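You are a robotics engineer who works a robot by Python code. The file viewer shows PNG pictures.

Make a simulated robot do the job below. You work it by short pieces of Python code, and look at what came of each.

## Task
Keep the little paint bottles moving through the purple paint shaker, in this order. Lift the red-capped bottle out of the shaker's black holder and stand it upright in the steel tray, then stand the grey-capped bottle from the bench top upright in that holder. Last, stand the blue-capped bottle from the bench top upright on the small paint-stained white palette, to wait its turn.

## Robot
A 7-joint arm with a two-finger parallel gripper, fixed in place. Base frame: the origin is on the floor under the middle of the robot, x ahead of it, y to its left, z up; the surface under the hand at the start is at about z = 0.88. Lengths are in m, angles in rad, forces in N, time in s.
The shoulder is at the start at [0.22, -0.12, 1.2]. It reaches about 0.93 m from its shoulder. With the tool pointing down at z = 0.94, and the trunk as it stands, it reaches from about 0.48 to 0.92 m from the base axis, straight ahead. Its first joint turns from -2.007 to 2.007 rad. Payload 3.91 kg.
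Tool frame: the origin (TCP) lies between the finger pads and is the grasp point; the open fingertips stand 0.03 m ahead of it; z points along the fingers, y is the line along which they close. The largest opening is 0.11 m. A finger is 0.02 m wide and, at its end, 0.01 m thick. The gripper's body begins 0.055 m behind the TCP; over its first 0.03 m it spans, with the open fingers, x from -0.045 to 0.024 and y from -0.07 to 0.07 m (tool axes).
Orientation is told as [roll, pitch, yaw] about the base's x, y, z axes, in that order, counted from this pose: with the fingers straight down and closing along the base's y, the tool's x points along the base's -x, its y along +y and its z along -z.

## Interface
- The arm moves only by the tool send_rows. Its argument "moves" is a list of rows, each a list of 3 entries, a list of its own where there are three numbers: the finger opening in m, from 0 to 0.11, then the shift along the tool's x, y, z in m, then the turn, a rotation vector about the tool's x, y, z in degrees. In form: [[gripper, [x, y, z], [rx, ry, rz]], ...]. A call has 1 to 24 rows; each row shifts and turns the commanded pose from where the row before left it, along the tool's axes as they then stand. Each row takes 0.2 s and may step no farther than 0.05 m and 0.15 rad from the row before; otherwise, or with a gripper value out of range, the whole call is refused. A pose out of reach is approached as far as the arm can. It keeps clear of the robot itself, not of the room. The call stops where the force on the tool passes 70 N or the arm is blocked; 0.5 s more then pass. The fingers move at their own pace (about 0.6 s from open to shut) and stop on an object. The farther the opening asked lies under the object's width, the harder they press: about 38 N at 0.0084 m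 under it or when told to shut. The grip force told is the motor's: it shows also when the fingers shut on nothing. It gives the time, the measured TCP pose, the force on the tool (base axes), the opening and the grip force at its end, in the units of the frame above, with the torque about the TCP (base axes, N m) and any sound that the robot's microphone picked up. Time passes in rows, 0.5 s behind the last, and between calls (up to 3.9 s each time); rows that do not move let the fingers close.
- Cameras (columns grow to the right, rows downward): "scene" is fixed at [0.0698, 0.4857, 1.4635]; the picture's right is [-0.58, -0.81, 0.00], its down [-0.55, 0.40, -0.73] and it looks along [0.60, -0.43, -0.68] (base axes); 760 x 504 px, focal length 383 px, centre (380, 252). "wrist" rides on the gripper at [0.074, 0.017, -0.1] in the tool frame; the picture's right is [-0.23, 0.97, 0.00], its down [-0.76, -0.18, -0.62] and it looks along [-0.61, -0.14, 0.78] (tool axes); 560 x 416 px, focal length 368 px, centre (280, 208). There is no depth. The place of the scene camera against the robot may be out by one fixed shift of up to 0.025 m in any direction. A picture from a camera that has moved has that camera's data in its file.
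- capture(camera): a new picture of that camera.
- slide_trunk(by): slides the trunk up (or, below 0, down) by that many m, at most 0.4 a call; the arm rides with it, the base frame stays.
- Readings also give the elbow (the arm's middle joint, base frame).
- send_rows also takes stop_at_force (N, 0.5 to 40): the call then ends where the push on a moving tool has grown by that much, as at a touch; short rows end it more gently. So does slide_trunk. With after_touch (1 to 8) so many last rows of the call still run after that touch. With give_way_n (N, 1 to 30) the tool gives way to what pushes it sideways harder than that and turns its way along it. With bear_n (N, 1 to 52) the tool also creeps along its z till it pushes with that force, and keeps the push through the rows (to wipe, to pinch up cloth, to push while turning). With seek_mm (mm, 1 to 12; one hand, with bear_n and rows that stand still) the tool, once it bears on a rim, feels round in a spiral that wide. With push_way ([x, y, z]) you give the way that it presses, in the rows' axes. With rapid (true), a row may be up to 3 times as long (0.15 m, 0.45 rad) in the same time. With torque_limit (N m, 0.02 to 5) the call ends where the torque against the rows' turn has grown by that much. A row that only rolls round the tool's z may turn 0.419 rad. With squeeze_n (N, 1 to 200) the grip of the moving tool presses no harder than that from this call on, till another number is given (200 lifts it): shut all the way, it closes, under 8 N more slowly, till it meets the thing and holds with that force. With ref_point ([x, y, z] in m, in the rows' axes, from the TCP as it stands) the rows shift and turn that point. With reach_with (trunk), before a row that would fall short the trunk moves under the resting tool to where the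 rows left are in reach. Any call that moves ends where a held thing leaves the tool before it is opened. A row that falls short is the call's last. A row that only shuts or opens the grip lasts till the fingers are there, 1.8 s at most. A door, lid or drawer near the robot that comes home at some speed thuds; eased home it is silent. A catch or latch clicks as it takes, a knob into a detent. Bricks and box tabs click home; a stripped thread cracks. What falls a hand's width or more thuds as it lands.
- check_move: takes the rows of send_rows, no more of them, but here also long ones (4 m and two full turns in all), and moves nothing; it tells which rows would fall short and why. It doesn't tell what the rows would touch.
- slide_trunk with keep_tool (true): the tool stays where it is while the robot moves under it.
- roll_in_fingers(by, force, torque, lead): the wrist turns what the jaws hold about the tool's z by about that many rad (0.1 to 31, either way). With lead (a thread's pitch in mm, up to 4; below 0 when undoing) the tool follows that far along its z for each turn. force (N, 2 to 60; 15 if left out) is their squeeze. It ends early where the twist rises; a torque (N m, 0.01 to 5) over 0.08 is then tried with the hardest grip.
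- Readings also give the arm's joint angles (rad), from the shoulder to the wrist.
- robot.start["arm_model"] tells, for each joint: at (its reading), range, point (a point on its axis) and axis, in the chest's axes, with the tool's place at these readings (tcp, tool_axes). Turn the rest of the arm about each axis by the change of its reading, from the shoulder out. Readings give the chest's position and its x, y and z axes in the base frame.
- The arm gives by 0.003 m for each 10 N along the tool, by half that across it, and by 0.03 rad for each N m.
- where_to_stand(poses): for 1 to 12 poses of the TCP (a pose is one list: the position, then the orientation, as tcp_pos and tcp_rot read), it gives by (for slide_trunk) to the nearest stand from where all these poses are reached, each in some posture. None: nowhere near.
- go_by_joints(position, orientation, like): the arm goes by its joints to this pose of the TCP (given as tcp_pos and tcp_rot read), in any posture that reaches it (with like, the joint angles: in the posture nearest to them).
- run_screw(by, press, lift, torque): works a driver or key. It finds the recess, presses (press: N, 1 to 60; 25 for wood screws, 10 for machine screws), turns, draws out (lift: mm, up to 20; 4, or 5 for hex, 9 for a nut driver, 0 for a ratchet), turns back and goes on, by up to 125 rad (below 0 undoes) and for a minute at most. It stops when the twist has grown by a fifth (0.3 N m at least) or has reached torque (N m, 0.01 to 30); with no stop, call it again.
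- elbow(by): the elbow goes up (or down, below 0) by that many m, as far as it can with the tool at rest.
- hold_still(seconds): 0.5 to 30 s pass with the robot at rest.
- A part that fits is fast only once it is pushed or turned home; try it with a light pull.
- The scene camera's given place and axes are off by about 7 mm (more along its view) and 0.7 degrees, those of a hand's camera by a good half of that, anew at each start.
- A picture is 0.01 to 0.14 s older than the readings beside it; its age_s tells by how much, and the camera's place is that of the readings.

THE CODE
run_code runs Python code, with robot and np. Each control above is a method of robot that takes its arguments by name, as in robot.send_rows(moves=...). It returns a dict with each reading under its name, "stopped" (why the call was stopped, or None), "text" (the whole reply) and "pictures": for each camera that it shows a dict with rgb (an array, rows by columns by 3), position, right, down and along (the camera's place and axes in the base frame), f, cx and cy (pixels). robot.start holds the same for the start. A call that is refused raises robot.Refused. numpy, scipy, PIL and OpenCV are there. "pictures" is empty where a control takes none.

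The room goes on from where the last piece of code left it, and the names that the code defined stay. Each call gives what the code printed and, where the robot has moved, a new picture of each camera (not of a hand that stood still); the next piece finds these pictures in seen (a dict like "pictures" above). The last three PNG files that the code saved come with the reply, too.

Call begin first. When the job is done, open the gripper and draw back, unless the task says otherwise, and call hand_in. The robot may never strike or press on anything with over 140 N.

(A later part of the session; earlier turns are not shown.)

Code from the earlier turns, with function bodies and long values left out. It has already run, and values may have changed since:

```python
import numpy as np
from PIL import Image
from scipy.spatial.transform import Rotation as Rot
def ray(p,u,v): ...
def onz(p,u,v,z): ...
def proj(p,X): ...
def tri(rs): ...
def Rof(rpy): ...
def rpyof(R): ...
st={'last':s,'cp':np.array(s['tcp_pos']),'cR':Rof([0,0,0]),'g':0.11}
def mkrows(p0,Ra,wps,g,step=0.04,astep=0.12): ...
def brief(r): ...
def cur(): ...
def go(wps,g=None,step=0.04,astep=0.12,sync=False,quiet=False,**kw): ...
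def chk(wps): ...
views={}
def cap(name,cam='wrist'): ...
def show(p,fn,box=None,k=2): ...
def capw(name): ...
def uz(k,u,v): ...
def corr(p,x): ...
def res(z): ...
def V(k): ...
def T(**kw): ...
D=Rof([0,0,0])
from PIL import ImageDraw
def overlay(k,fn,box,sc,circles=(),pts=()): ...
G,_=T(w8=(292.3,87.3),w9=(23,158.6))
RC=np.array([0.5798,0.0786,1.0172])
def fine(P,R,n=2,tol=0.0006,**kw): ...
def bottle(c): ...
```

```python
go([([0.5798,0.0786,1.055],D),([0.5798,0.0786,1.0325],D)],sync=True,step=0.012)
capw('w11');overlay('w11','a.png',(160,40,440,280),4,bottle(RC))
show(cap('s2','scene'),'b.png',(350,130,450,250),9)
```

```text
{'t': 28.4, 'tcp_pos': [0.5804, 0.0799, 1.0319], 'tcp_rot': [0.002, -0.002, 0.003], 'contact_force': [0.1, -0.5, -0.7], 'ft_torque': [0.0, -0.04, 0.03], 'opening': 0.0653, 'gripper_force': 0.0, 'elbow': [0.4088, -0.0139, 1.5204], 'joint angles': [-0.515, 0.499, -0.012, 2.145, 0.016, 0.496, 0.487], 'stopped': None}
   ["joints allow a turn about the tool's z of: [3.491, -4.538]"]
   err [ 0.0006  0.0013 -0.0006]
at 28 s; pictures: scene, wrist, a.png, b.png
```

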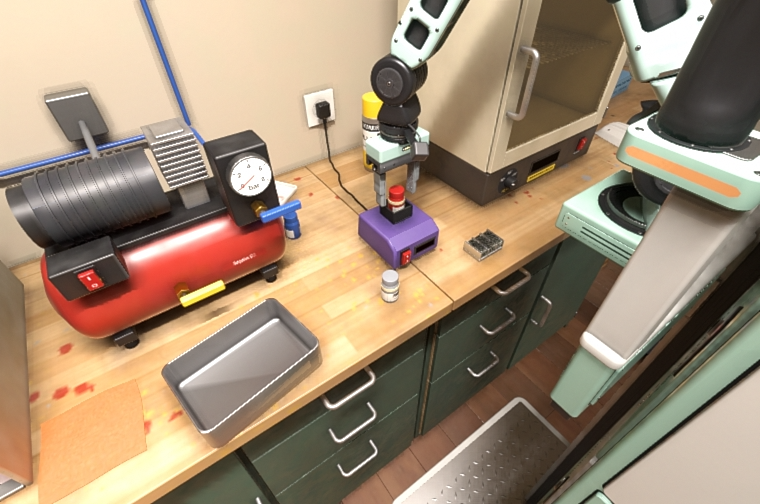

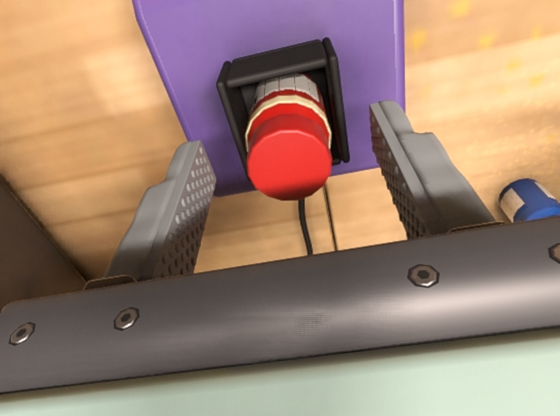

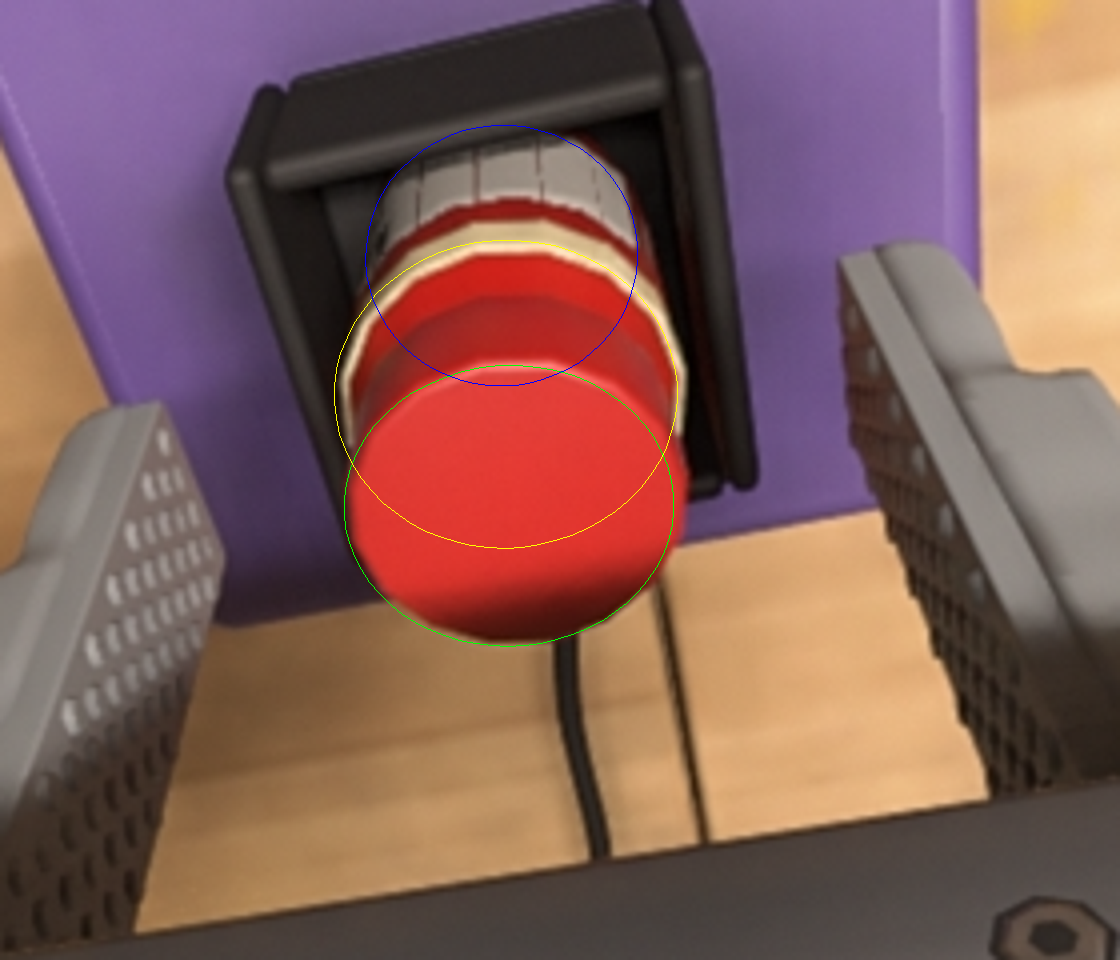

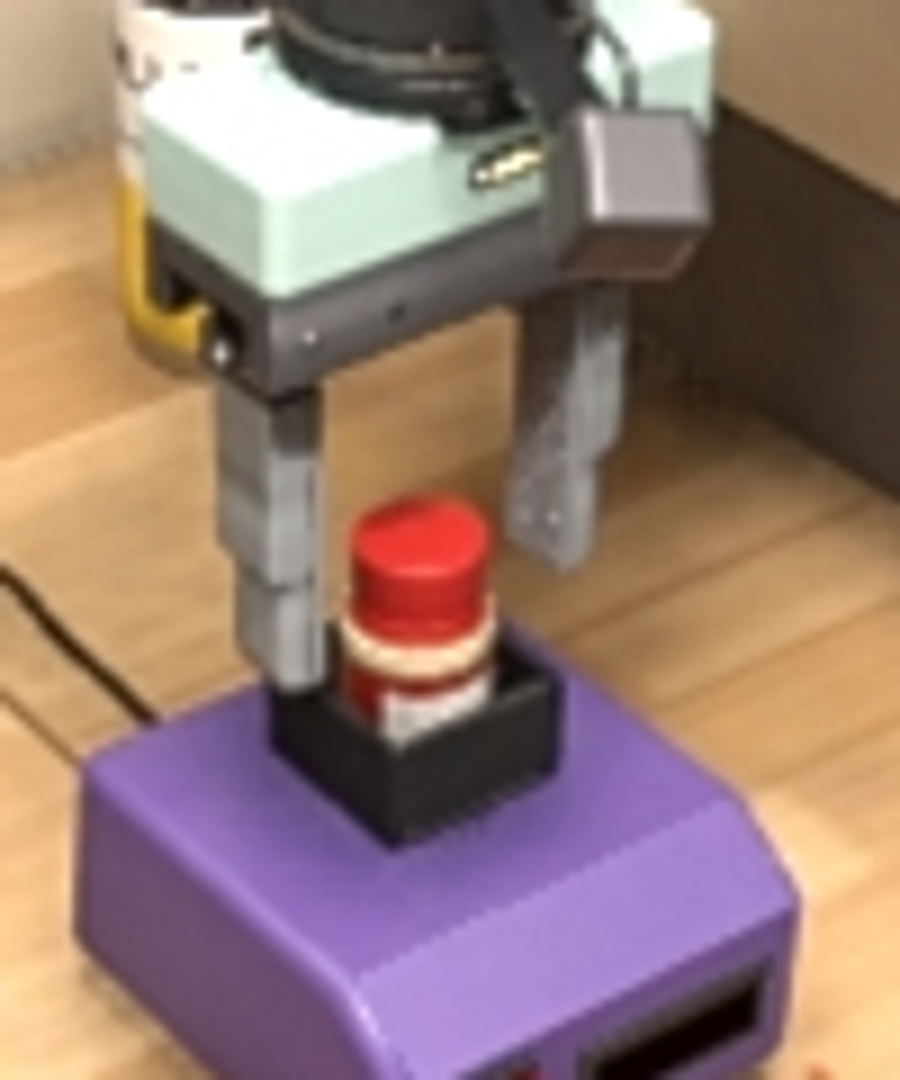

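```python
def grip(g,n=1,**kw):
    st['g']=g
    r=robot.send_rows(moves=[[g,[0,0,0],[0,0,0]]]*n,**kw);st['last']=r;brief(r);return r
grip(0.0,3,squeeze_n=18)
capw('w12');show(views['w12'],'a.png',(160,40,440,280),4)
if st['last']['opening']>0.02:
    go([([0.5798,0.0786,1.075],D)],step=0.01,stop_at_force=10)
    capw('w13');show(views['w13'],'b.png',(160,40,440,280),4)
```

```text
{'t': 31.8, 'tcp_pos': [0.5798, 0.0803, 1.0323], 'tcp_rot': [0.0, 0.001, 0.002], 'contact_force': [1.8, 1.2, 2.8], 'ft_torque': [0.01, -0.08, -0.03], 'opening': 0.0313, 'gripper_force': 17.8, 'elbow': [0.4092, -0.0137, 1.5162], 'joint angles': [-0.517, 0.499, -0.014, 2.142, 0.014, 0.501, 0.489], 'stopped': None}
   ['mean force: [0.19, 0.15, 0.45]', "joints allow a turn about the tool's z of: [3.491, -4.538]"]
{'t': 33.9, 'tcp_pos': [0.5812, 0.0802, 1.0749], 'tcp_rot': [0.0, 0.002, 0.002], 'contact_force': [-0.1, 0.2, -0.3], 'ft_torque': [0.01, 0.01, 0.04], 'opening': 0.0313, 'gripper_force': 18.6, 'elbow': [0.3811, -0.0293, 1.5332], 'joint angles': [-0.518, 0.408, -0.016, 2.121, 0.012, 0.616, 0.492], 'stopped': None}
   ["joints allow a turn about the tool's z of: [3.316, -4.538]"]
   err [ 0.0014  0.0016 -0.0001]
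at 34 s; pictures: scene, wrist, a.png, b.png
```

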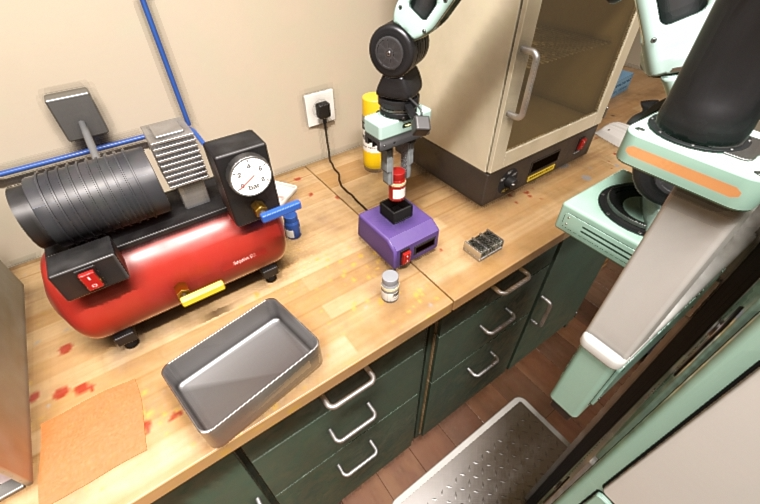

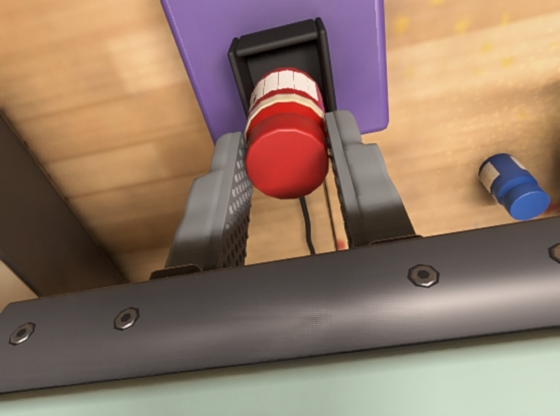

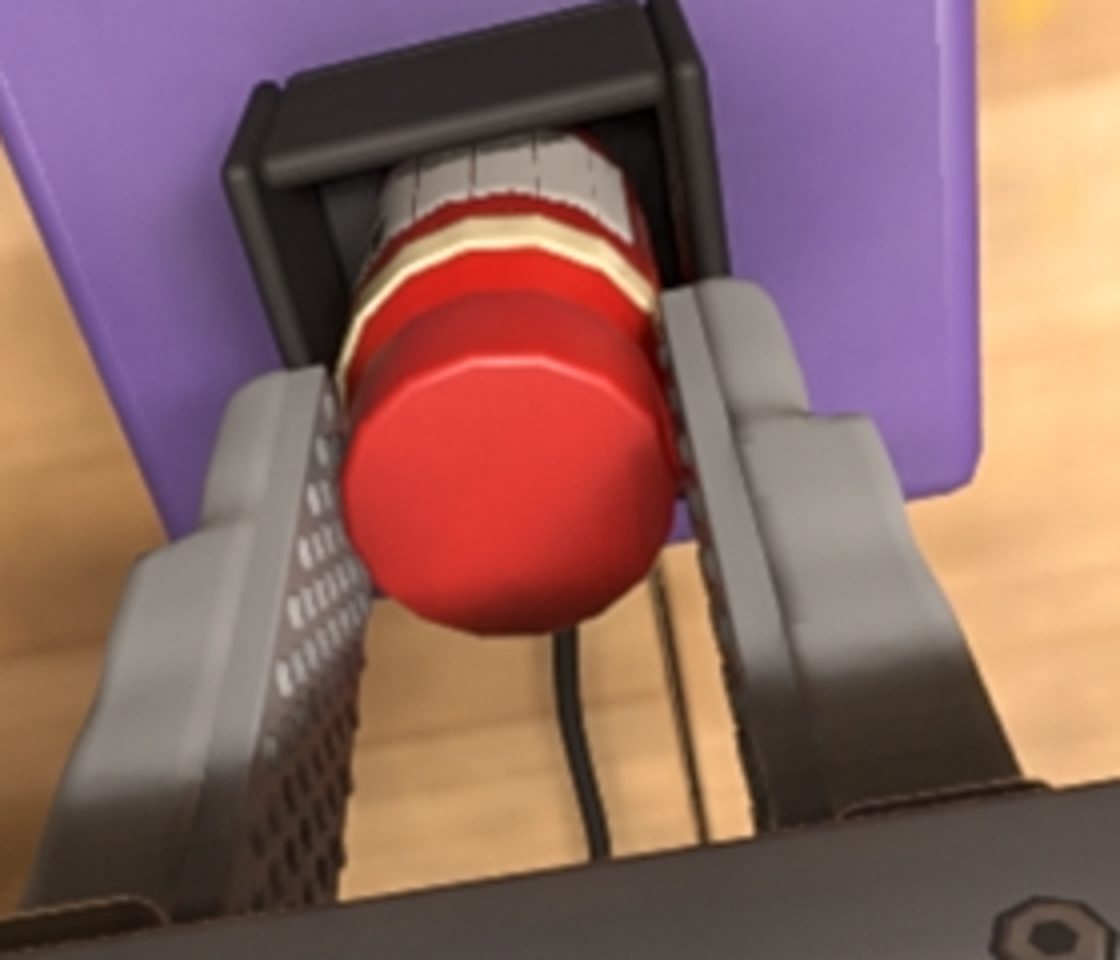

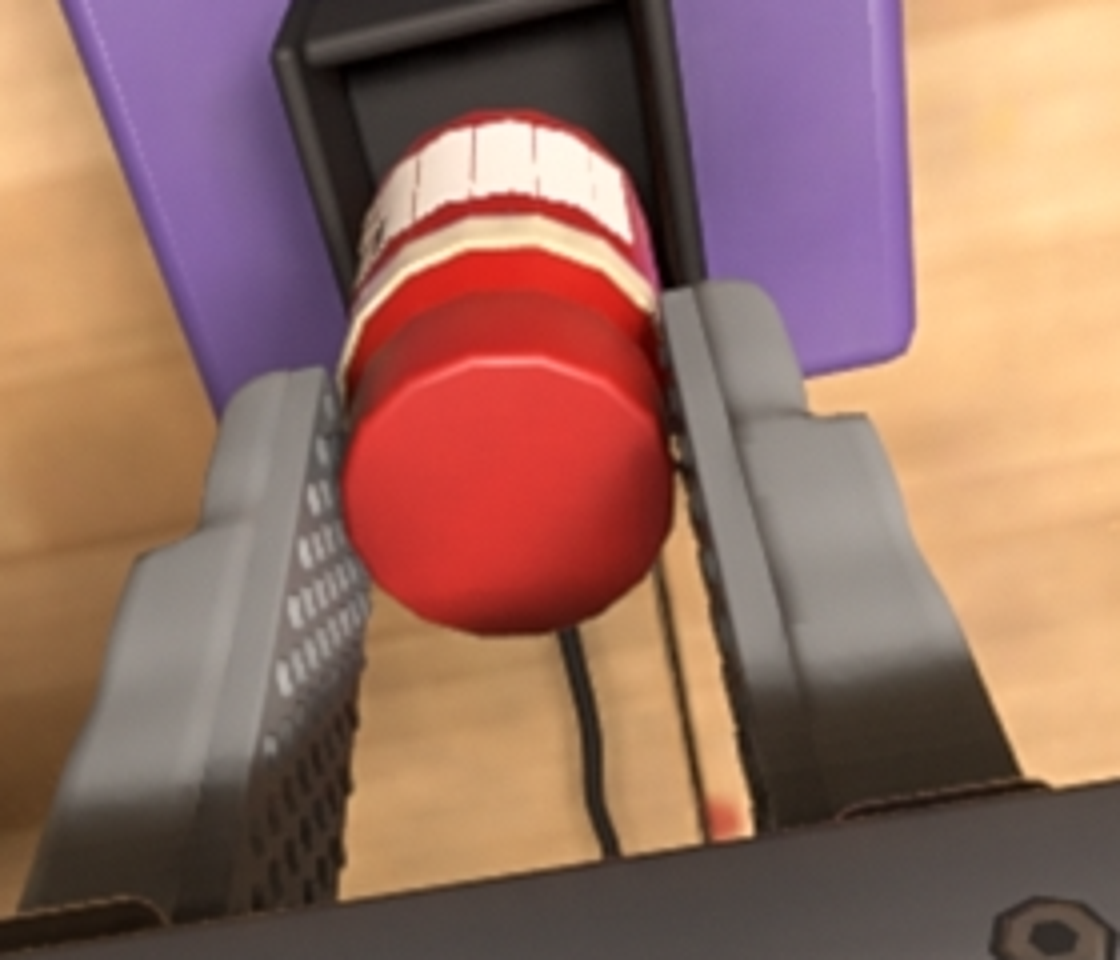

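```python
wp=[([0.5798,0.0786,1.10],D),([0.46,0.20,1.10],D),([0.45,0.46,1.08],D),([0.458,0.46,1.02],D)]
chk(wp+[([0.458,0.46,0.945],D)])
go(wp,step=0.025)
capw('w14');show(cap('s3','scene'),'b.png',(120,180,360,460),4)
```

```text
every row is in reach
{'t': 36.7, 'tcp_pos': [0.46, 0.2651, 1.0949], 'tcp_rot': [-0.003, 0.007, 0.001], 'contact_force': [0.3, 0.2, -0.3], 'ft_torque': [0.0, 0.0, 0.02], 'opening': 0.0226, 'gripper_force': 0.1, 'elbow': [0.329, 0.0497, 1.5254], 'joint angles': [-0.993, 0.449, 0.026, 1.967, -0.01, 0.731, 1.023], 'stopped': 'stopped in row 13: the held thing left the tool; the commanded pose is now the measured one'}
   ["joints allow a turn about the tool's z of: [2.443, -5.061]", 'heard: thud', 'stopped in row 13: the held thing left the tool; the commanded pose is now the measured one']
at 38 s; pictures: scene, wrist, b.png
```

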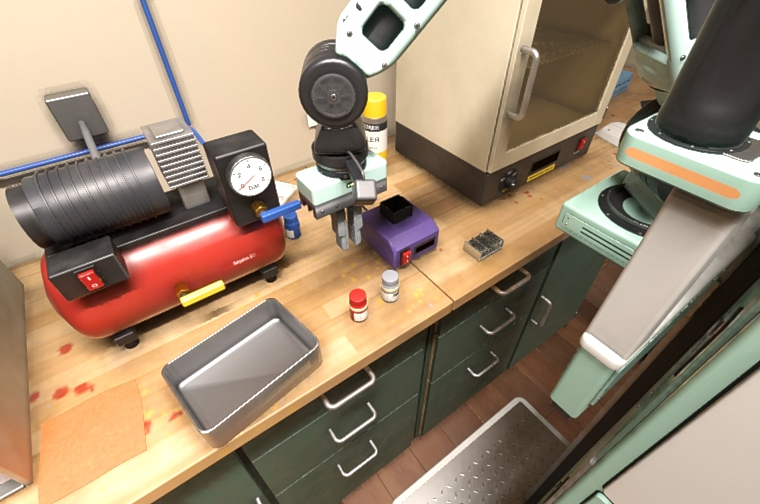

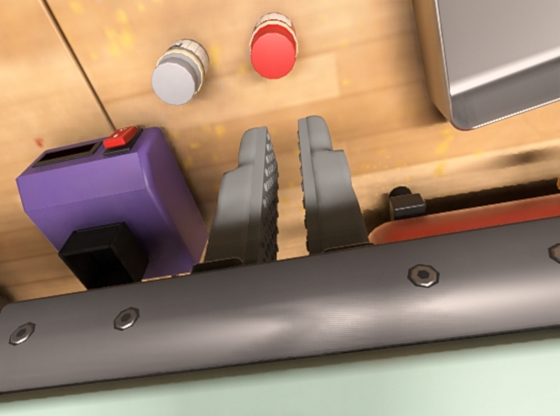

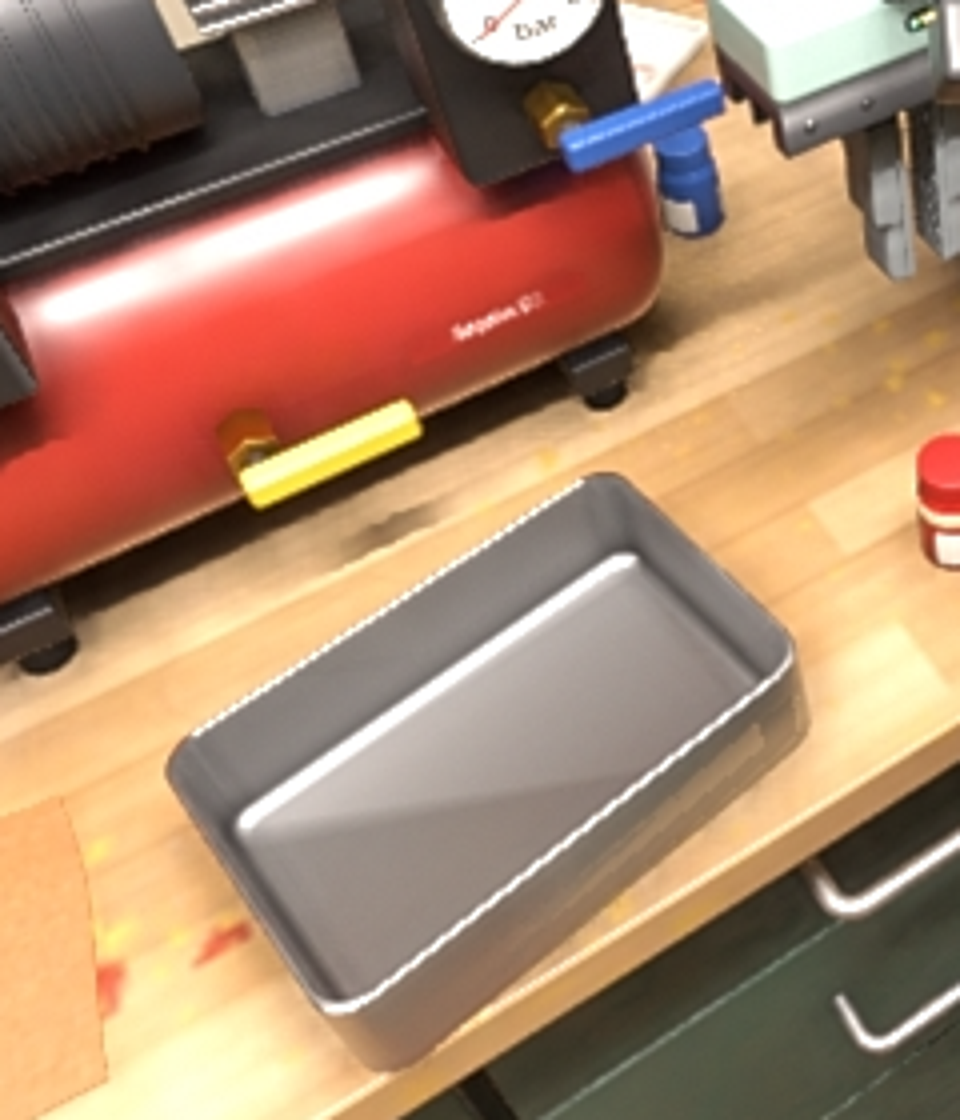

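```python
grip(0.06,3)
capw('w15')
print('red',onz(V('w14'),273.5,53.5,.936),'grey',onz(V('w14'),174.5,82.5,.936))
show(views['w15'],'a.png',(130,0,330,130),6)
show(views['s3'],'b.png',(330,255,420,335),11)
```

```text
{'t': 39.1, 'tcp_pos': [0.4599, 0.265, 1.0947], 'tcp_rot': [-0.006, 0.005, 0.003], 'contact_force': [0.3, -0.5, -0.5], 'ft_torque': [-0.01, -0.03, -0.02], 'opening': 0.0605, 'gripper_force': 0.0, 'elbow': [0.329, 0.0497, 1.5254], 'joint angles': [-0.995, 0.449, 0.024, 1.965, -0.014, 0.733, 1.026], 'stopped': None}
   ['mean force: [-0.09, -0.09, 0.05]', "joints allow a turn about the tool's z of: [2.443, -5.061]"]
red [0.4566 0.2549 0.936 ] grey [0.4602 0.1822 0.936 ]
at 39 s; pictures: scene, wrist, a.png, b.png
```

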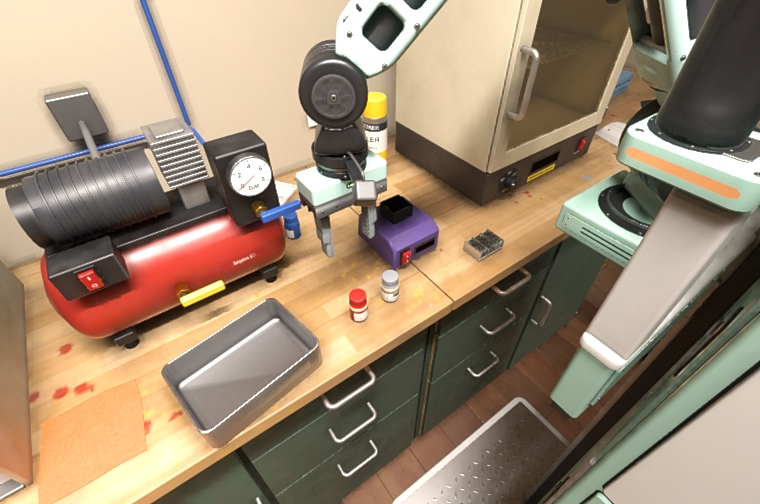

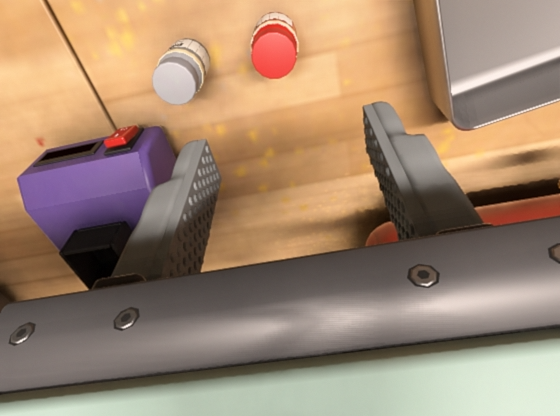

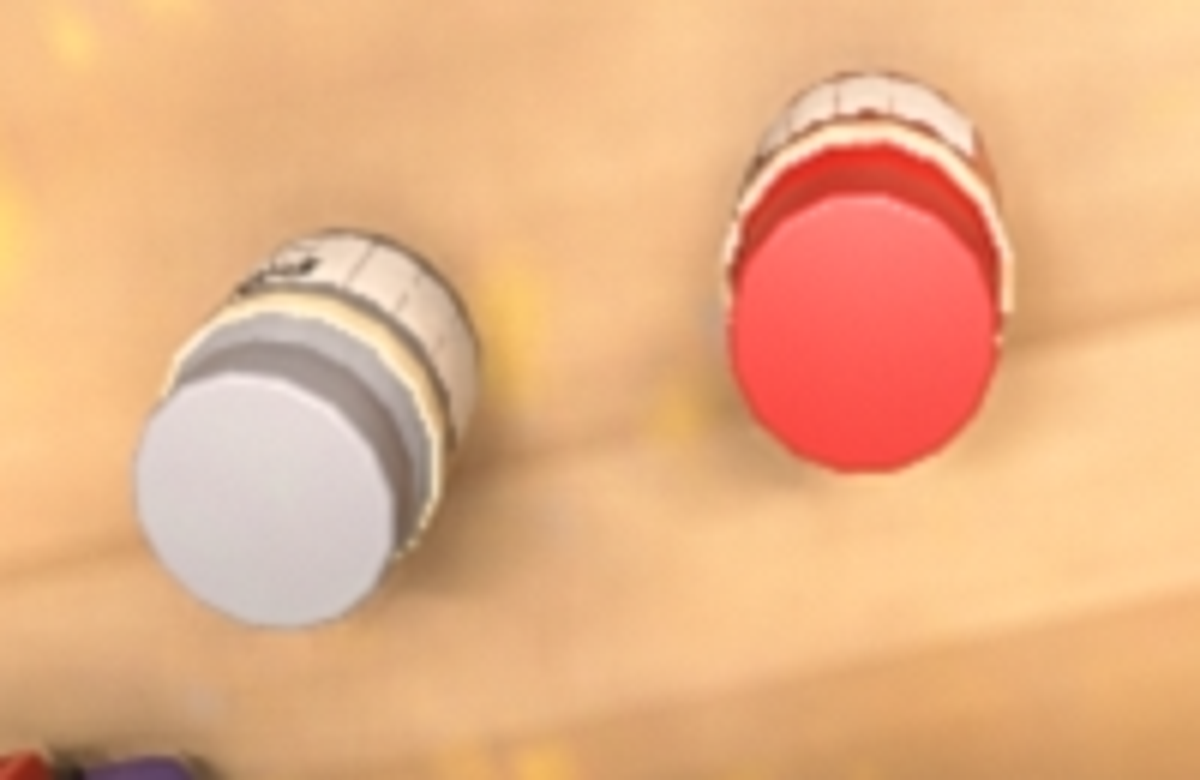

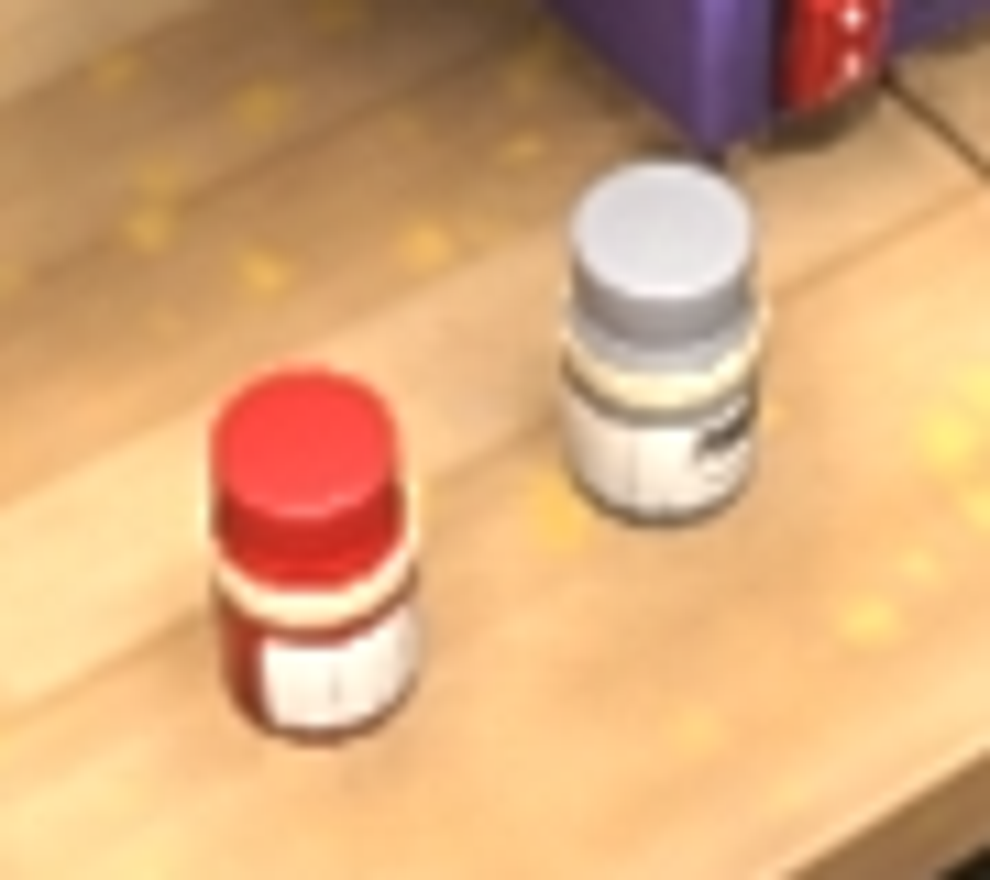

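```python
RB=onz(V('w15'),130+866/6,333/6,.936);print(RB)
Y=Rof([0,0,0.9])
chk([([RB[0],RB[1],1.0],Y),([RB[0],RB[1],0.926],Y)])
go([([RB[0],RB[1],1.05],Y),([RB[0],RB[1],0.99],Y)],sync=True,step=0.02)
capw('w16');overlay('w16','a.png',(160,0,440,240),4,bottle(RB))
```

```text
[0.4568 0.2556 0.936 ]
every row is in reach
{'t': 41.7, 'tcp_pos': [0.4552, 0.2553, 0.9884], 'tcp_rot': [0.003, -0.005, 0.896], 'contact_force': [-0.5, -0.4, 0.6], 'ft_torque': [0.04, -0.02, -0.03], 'opening': 0.0605, 'gripper_force': 0.0, 'elbow': [0.3844, 0.0838, 1.4802], 'joint angles': [-0.86, 0.653, 0.183, 2.046, -0.25, 0.459, 0.333], 'stopped': None}
   ["joints allow a turn about the tool's z of: [2.967, -4.189]"]
   err [-0.0016 -0.0003 -0.0016]
at 42 s; pictures: scene, wrist, a.png
```

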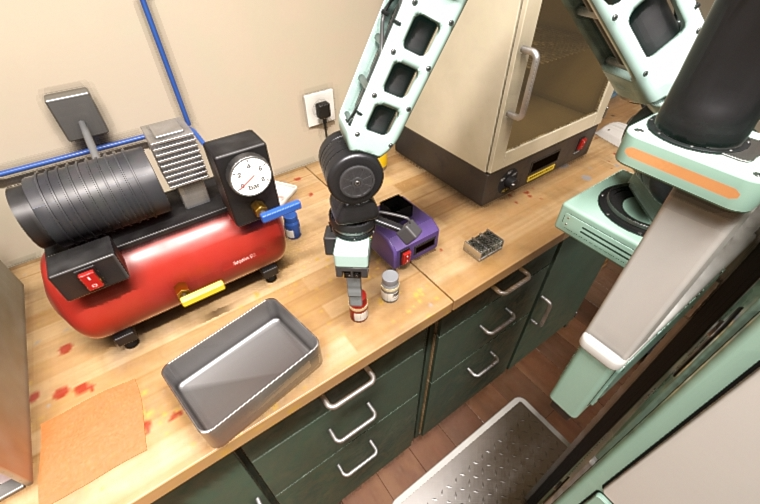

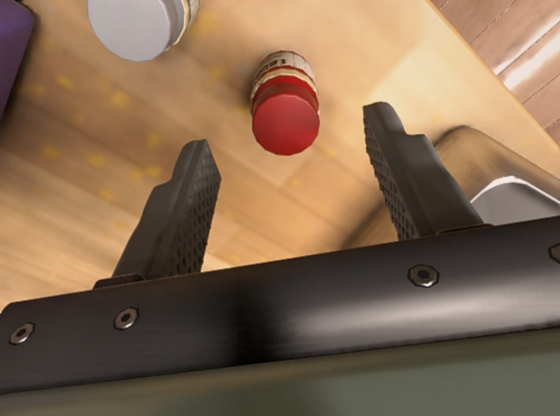

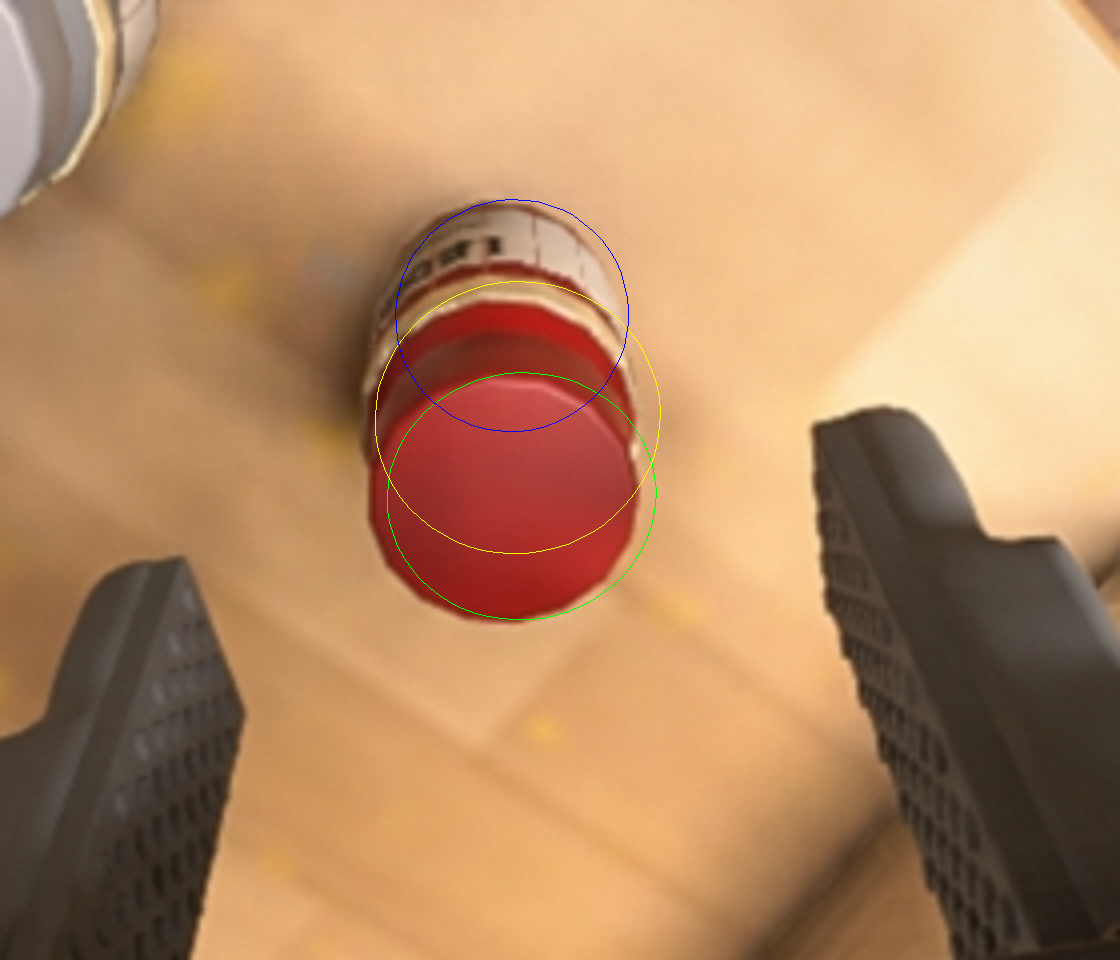

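```python
print(T(w15=(130+866/6,333/6),w16=(160+504/4,499/4)))
RB=onz(V('w16'),160+504/4,499/4,.935);print(RB)
go([([RB[0],RB[1],0.96],Y),([RB[0],RB[1],0.926],Y)],sync=True,step=0.012,stop_at_force=8)
capw('w17');overlay('w17','a.png',(160,40,440,280),4,bottle(RB))
```

```text
(array([0.4584, 0.2551, 0.9319]), [0.0006, 0.0006])
[0.4579 0.2541 0.935 ]
{'t': 44.6, 'tcp_pos': [0.4596, 0.2538, 0.9268], 'tcp_rot': [-0.007, 0.005, 0.906], 'contact_force': [0.2, 0.5, -0.1], 'ft_torque': [-0.04, 0.0, 0.02], 'opening': 0.0605, 'gripper_force': 0.1, 'elbow': [0.4025, 0.1171, 1.4394], 'joint angles': [-0.904, 0.798, 0.126, 2.019, -0.284, 0.346, 0.356], 'stopped': None}
   ["joints allow a turn about the tool's z of: [2.793, -4.189]"]
   err [ 0.0017 -0.0003  0.0008]
at 45 s; pictures: scene, wrist, a.png
```

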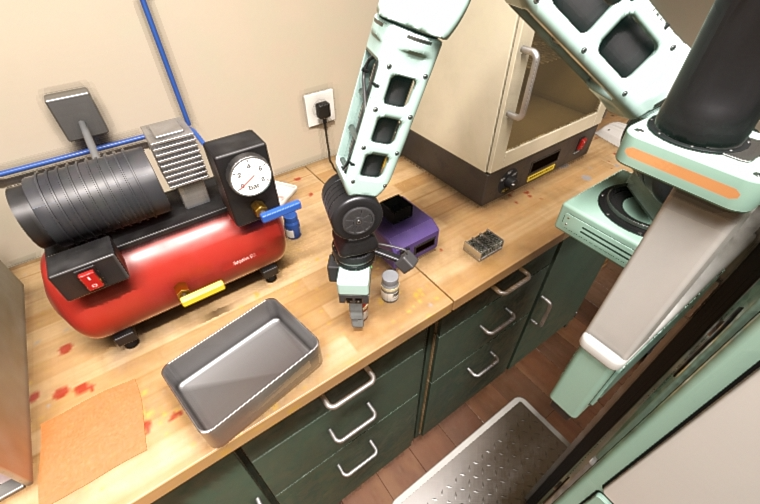

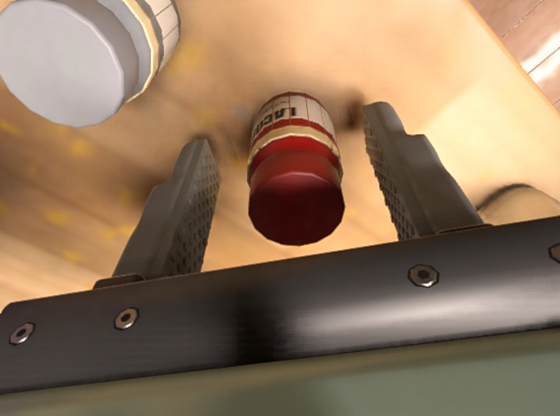

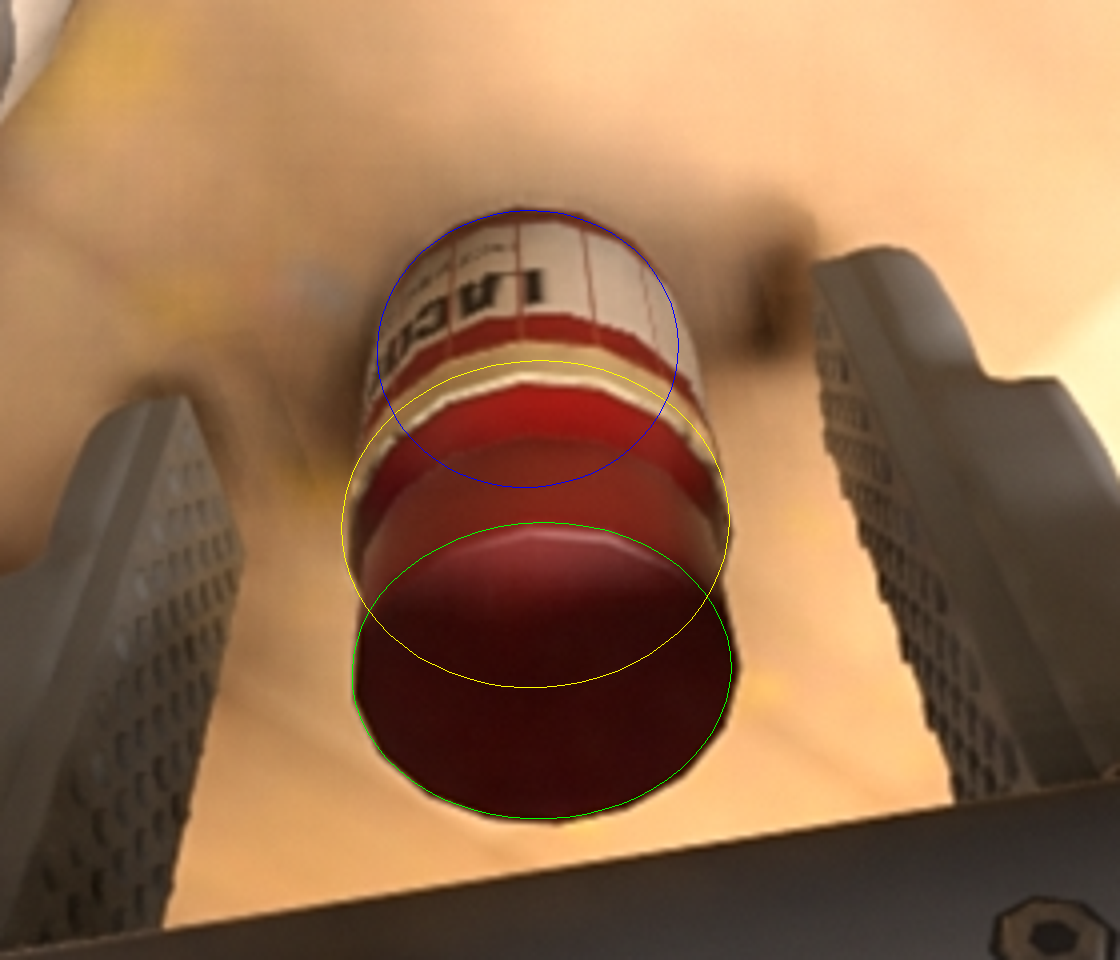

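```python
grip(0.0,3,squeeze_n=25)
capw('w18')
go([([RB[0],RB[1],0.938],Y)],step=0.006)
capw('w19')
r=robot.hold_still(seconds=4);st['last']=r;brief(r)
capw('w20')
def side(ks,fn,box,sc):
    ims=[Image.fromarray(views[k]['rgb']).crop(box) for k in ks]
    w,h=ims[0].size;o=Image.new('RGB',(w*len(ims),h))
    for i,m in enumerate(ims): o.paste(m,(i*w,0))
    o.resize((int(o.width*sc),int(o.height*sc)),Image.BICUBIC).save(fn)
side(['w18','w19','w20'],'a.png',(210,70,380,270),3)
```

```text
{'t': 46.8, 'tcp_pos': [0.4594, 0.2535, 0.9266], 'tcp_rot': [0.0, 0.008, 0.907], 'contact_force': [-0.3, 0.5, 1.4], 'ft_torque': [0.05, -0.04, -0.02], 'opening': 0.0328, 'gripper_force': 22.2, 'elbow': [0.4031, 0.1156, 1.4396], 'joint angles': [-0.899, 0.799, 0.129, 2.019, -0.283, 0.347, 0.353], 'stopped': None}
   ['mean force: [-0.05, 0.11, 0.6]', "joints allow a turn about the tool's z of: [2.793, -4.189]"]
{'t': 47.5, 'tcp_pos': [0.4595, 0.2536, 0.9384], 'tcp_rot': [0.0, 0.008, 0.907], 'contact_force': [-0.1, 0.4, 0.6], 'ft_torque': [-0.01, 0.03, -0.01], 'opening': 0.0328, 'gripper_force': 22.9, 'elbow': [0.3993, 0.1119, 1.4481], 'joint angles': [-0.89, 0.771, 0.14, 2.021, -0.278, 0.374, 0.346], 'stopped': None}
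   ["joints allow a turn about the tool's z of: [2.793, -4.189]"]
   err [ 0.0016 -0.0005  0.0004]
{'t': 51.5, 'tcp_pos': [0.4589, 0.2526, 0.9384], 'tcp_rot': [0.0, 0.008, 0.907], 'contact_force': [0.5, 0.2, -0.4], 'ft_torque': [0.0, 0.0, -0.01], 'opening': 0.0328, 'gripper_force': 22.6, 'elbow': [0.3993, 0.1119, 1.4481], 'joint angles': [-0.892, 0.771, 0.14, 2.023, -0.276, 0.374, 0.346], 'stopped': None}
   ['mean force: [0.0, -0.11, -0.46]']
at 51 s; pictures: scene, wrist, a.png
```

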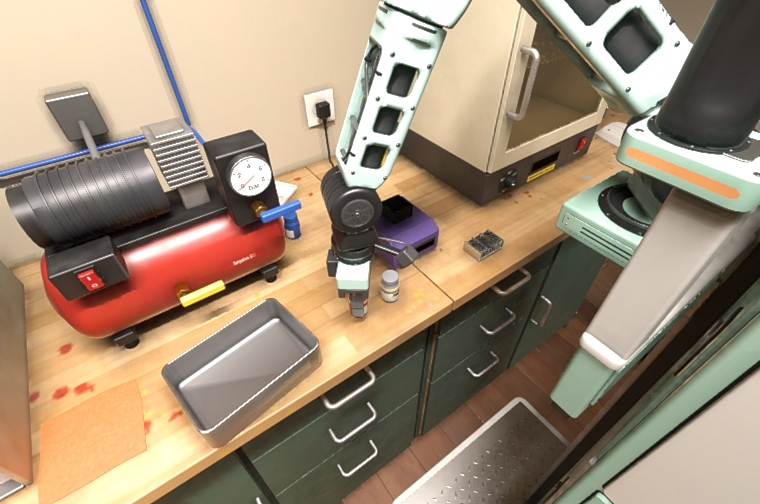

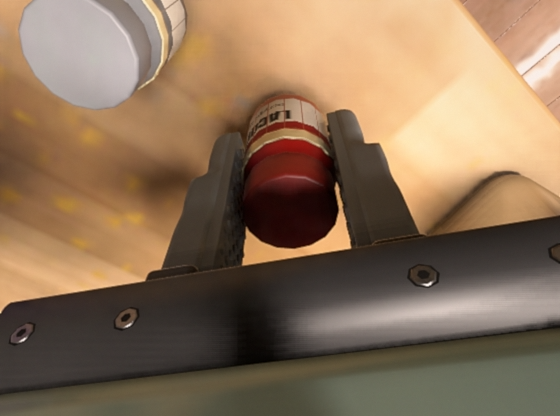

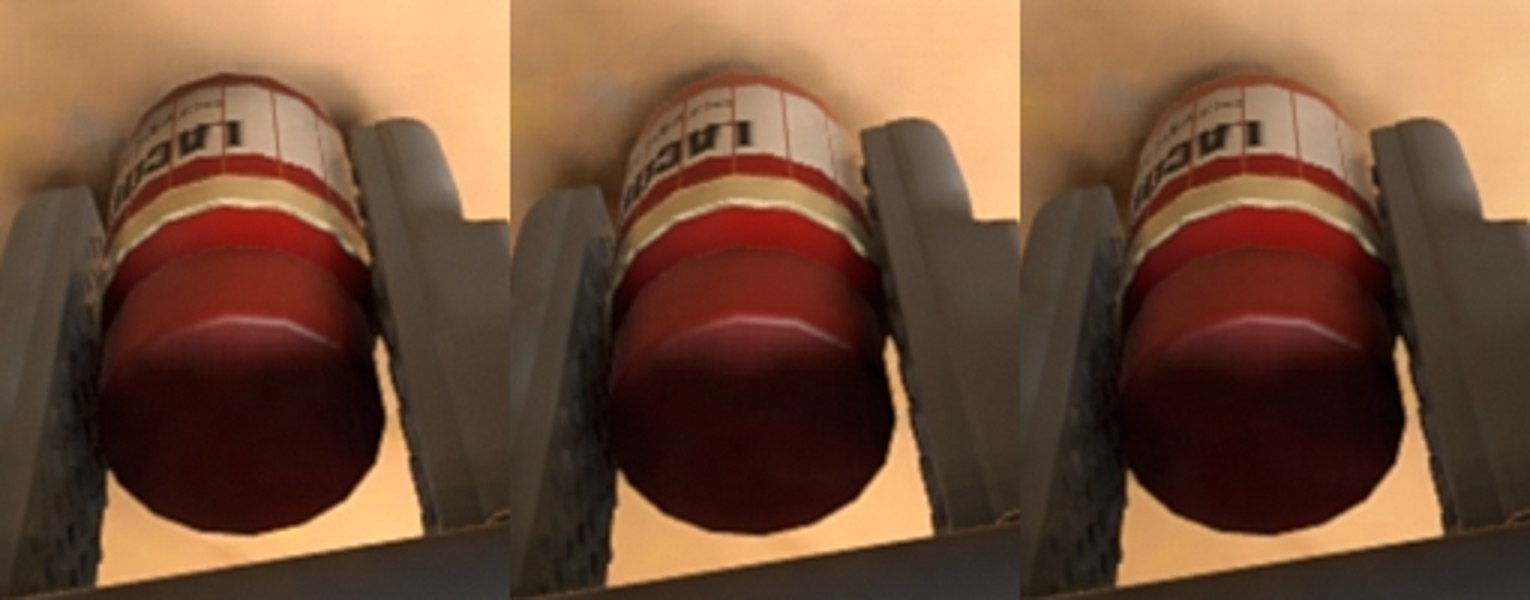

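```python
Y2=Rof([0,0,0.15])
go([([RB[0],RB[1],1.005],Y),([0.45,0.26,1.005],Y2)],step=0.015,astep=0.08)
if not st['last']['stopped']:
    go([([0.45,0.44,1.005],Y2),([0.458,0.46,1.0],Y2)],step=0.015)
capw('w21');show(cap('s4','scene'),'b.png',(120,160,380,460),3.5)
```

```text
{'t': 54.8, 'tcp_pos': [0.4503, 0.2592, 1.0058], 'tcp_rot': [-0.003, 0.003, 0.152], 'contact_force': [-0.8, 0.1, -0.6], 'ft_torque': [0.04, 0.02, 0.0], 'opening': 0.0328, 'gripper_force': 22.6, 'elbow': [0.3515, 0.0941, 1.489], 'joint angles': [-1.023, 0.609, 0.003, 2.037, -0.009, 0.499, 0.881], 'stopped': None}
   ["joints allow a turn about the tool's z of: [2.269, -4.887]"]
   err [ 0.0003 -0.0008  0.0008]
{'t': 58.1, 'tcp_pos': [0.4576, 0.4591, 0.9993], 'tcp_rot': [-0.004, 0.003, 0.158], 'contact_force': [-0.6, 0.1, -0.4], 'ft_torque': [-0.02, 0.03, 0.01], 'opening': 0.0328, 'gripper_force': 22.8, 'elbow': [0.3478, 0.1901, 1.3885], 'joint angles': [-1.183, 0.969, -0.002, 1.265, 0.002, 0.913, 1.026], 'stopped': None}
   ["joints allow a turn about the tool's z of: [2.269, -4.538]"]
   err [-0.0004 -0.0009 -0.0007]
at 58 s; pictures: scene, wrist, b.png
```

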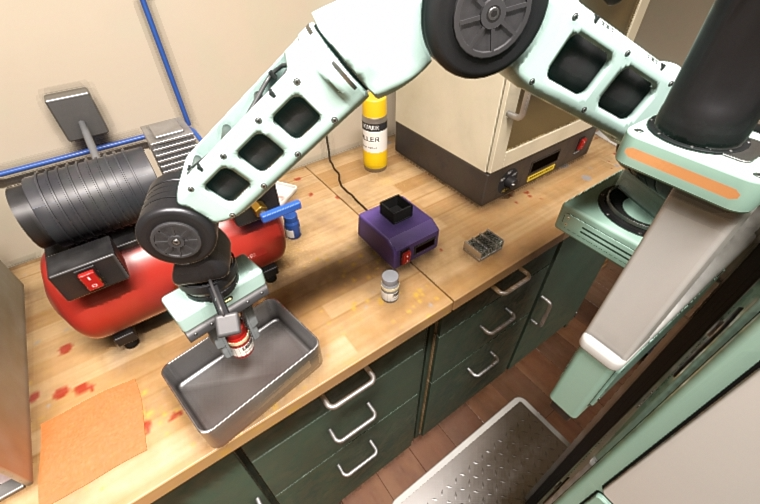

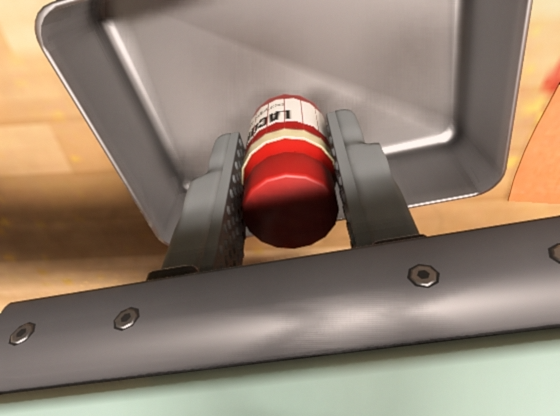

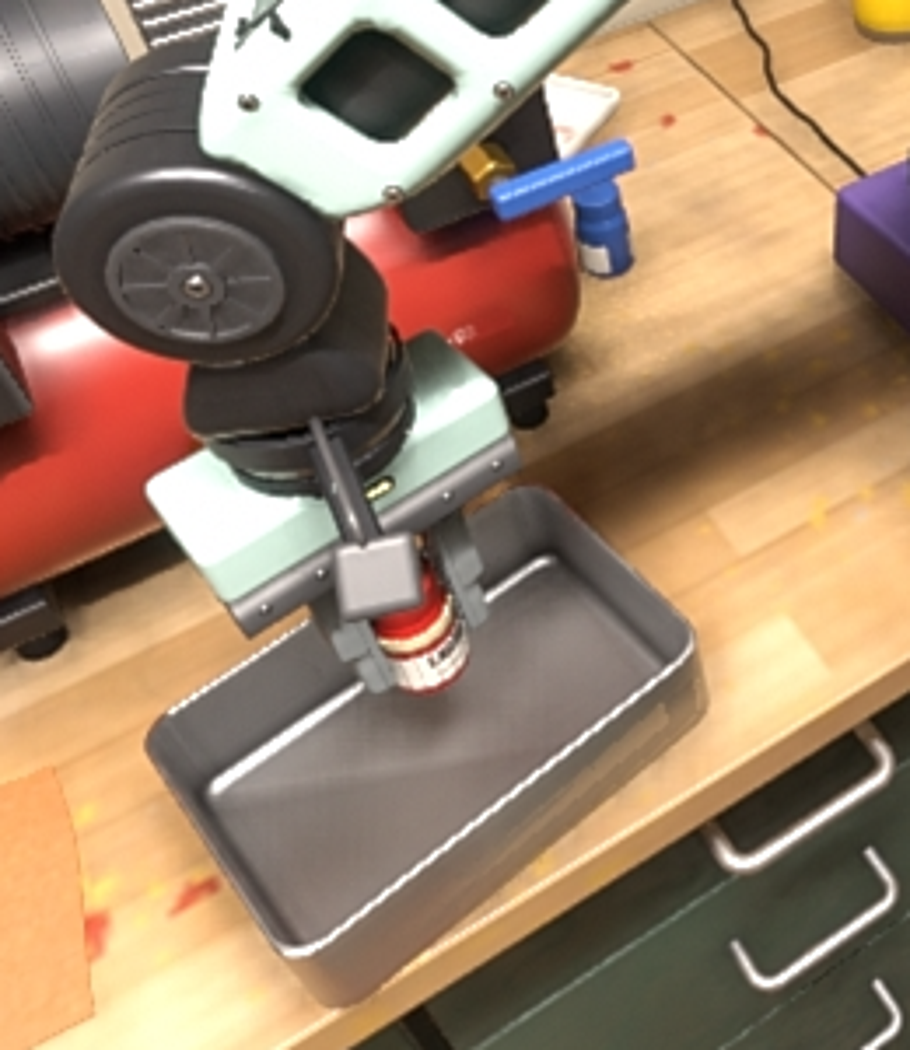

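```python
go([([0.458,0.46,0.945],Y2)],step=0.012)
go([([0.458,0.46,0.921],Y2)],step=0.0015,stop_at_force=3)
r=robot.hold_still(seconds=0.6);st['last']=r;brief(r)
capw('w22');side(['w21','w22'],'a.png',(180,60,400,270),3)
```

```text
{'t': 59.5, 'tcp_pos': [0.4571, 0.4588, 0.9443], 'tcp_rot': [-0.005, 0.003, 0.158], 'contact_force': [0.6, 0.4, -0.5], 'ft_torque': [-0.04, 0.01, -0.01], 'opening': 0.0328, 'gripper_force': 22.6, 'elbow': [0.3521, 0.2095, 1.3525], 'joint angles': [-1.183, 1.063, -0.002, 1.255, 0.002, 0.829, 1.026], 'stopped': None}
   ["joints allow a turn about the tool's z of: [2.443, -4.538]"]
   err [-0.0009 -0.0012 -0.0007]
{'t': 62.3, 'tcp_pos': [0.4572, 0.4592, 0.9301], 'tcp_rot': [-0.004, 0.003, 0.158], 'contact_force': [0.4, -0.4, 0.1], 'ft_torque': [0.0, 0.01, 0.02], 'opening': 0.0328, 'gripper_force': 22.7, 'elbow': [0.3543, 0.2098, 1.3447], 'joint angles': [-1.183, 1.087, -0.002, 1.25, 0.002, 0.808, 1.026], 'stopped': "stopped in row 11: the force on the tool changed by as much as was asked; the commanded pose now lies on the row's line, as far along as the tool got"}
   ["joints allow a turn about the tool's z of: [2.443, -4.538]", "stopped in row 11: the force on the tool changed by as much as was asked; the commanded pose now lies on the row's line, as far along as the tool got"]
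{'t': 62.9, 'tcp_pos': [0.457, 0.4597, 0.9301], 'tcp_rot': [-0.004, 0.003, 0.158], 'contact_force': [0.3, -0.3, -1.6], 'ft_torque': [-0.03, -0.01, 0.01], 'opening': 0.0328, 'gripper_force': 22.7, 'elbow': [0.3536, 0.2053, 1.3429], 'joint angles': [-1.183, 1.087, -0.002, 1.248, 0.002, 0.81, 1.026], 'stopped': None}
   ['mean force: [-0.08, 0.39, -0.43]']
at 63 s; pictures: scene, wrist, a.png
```

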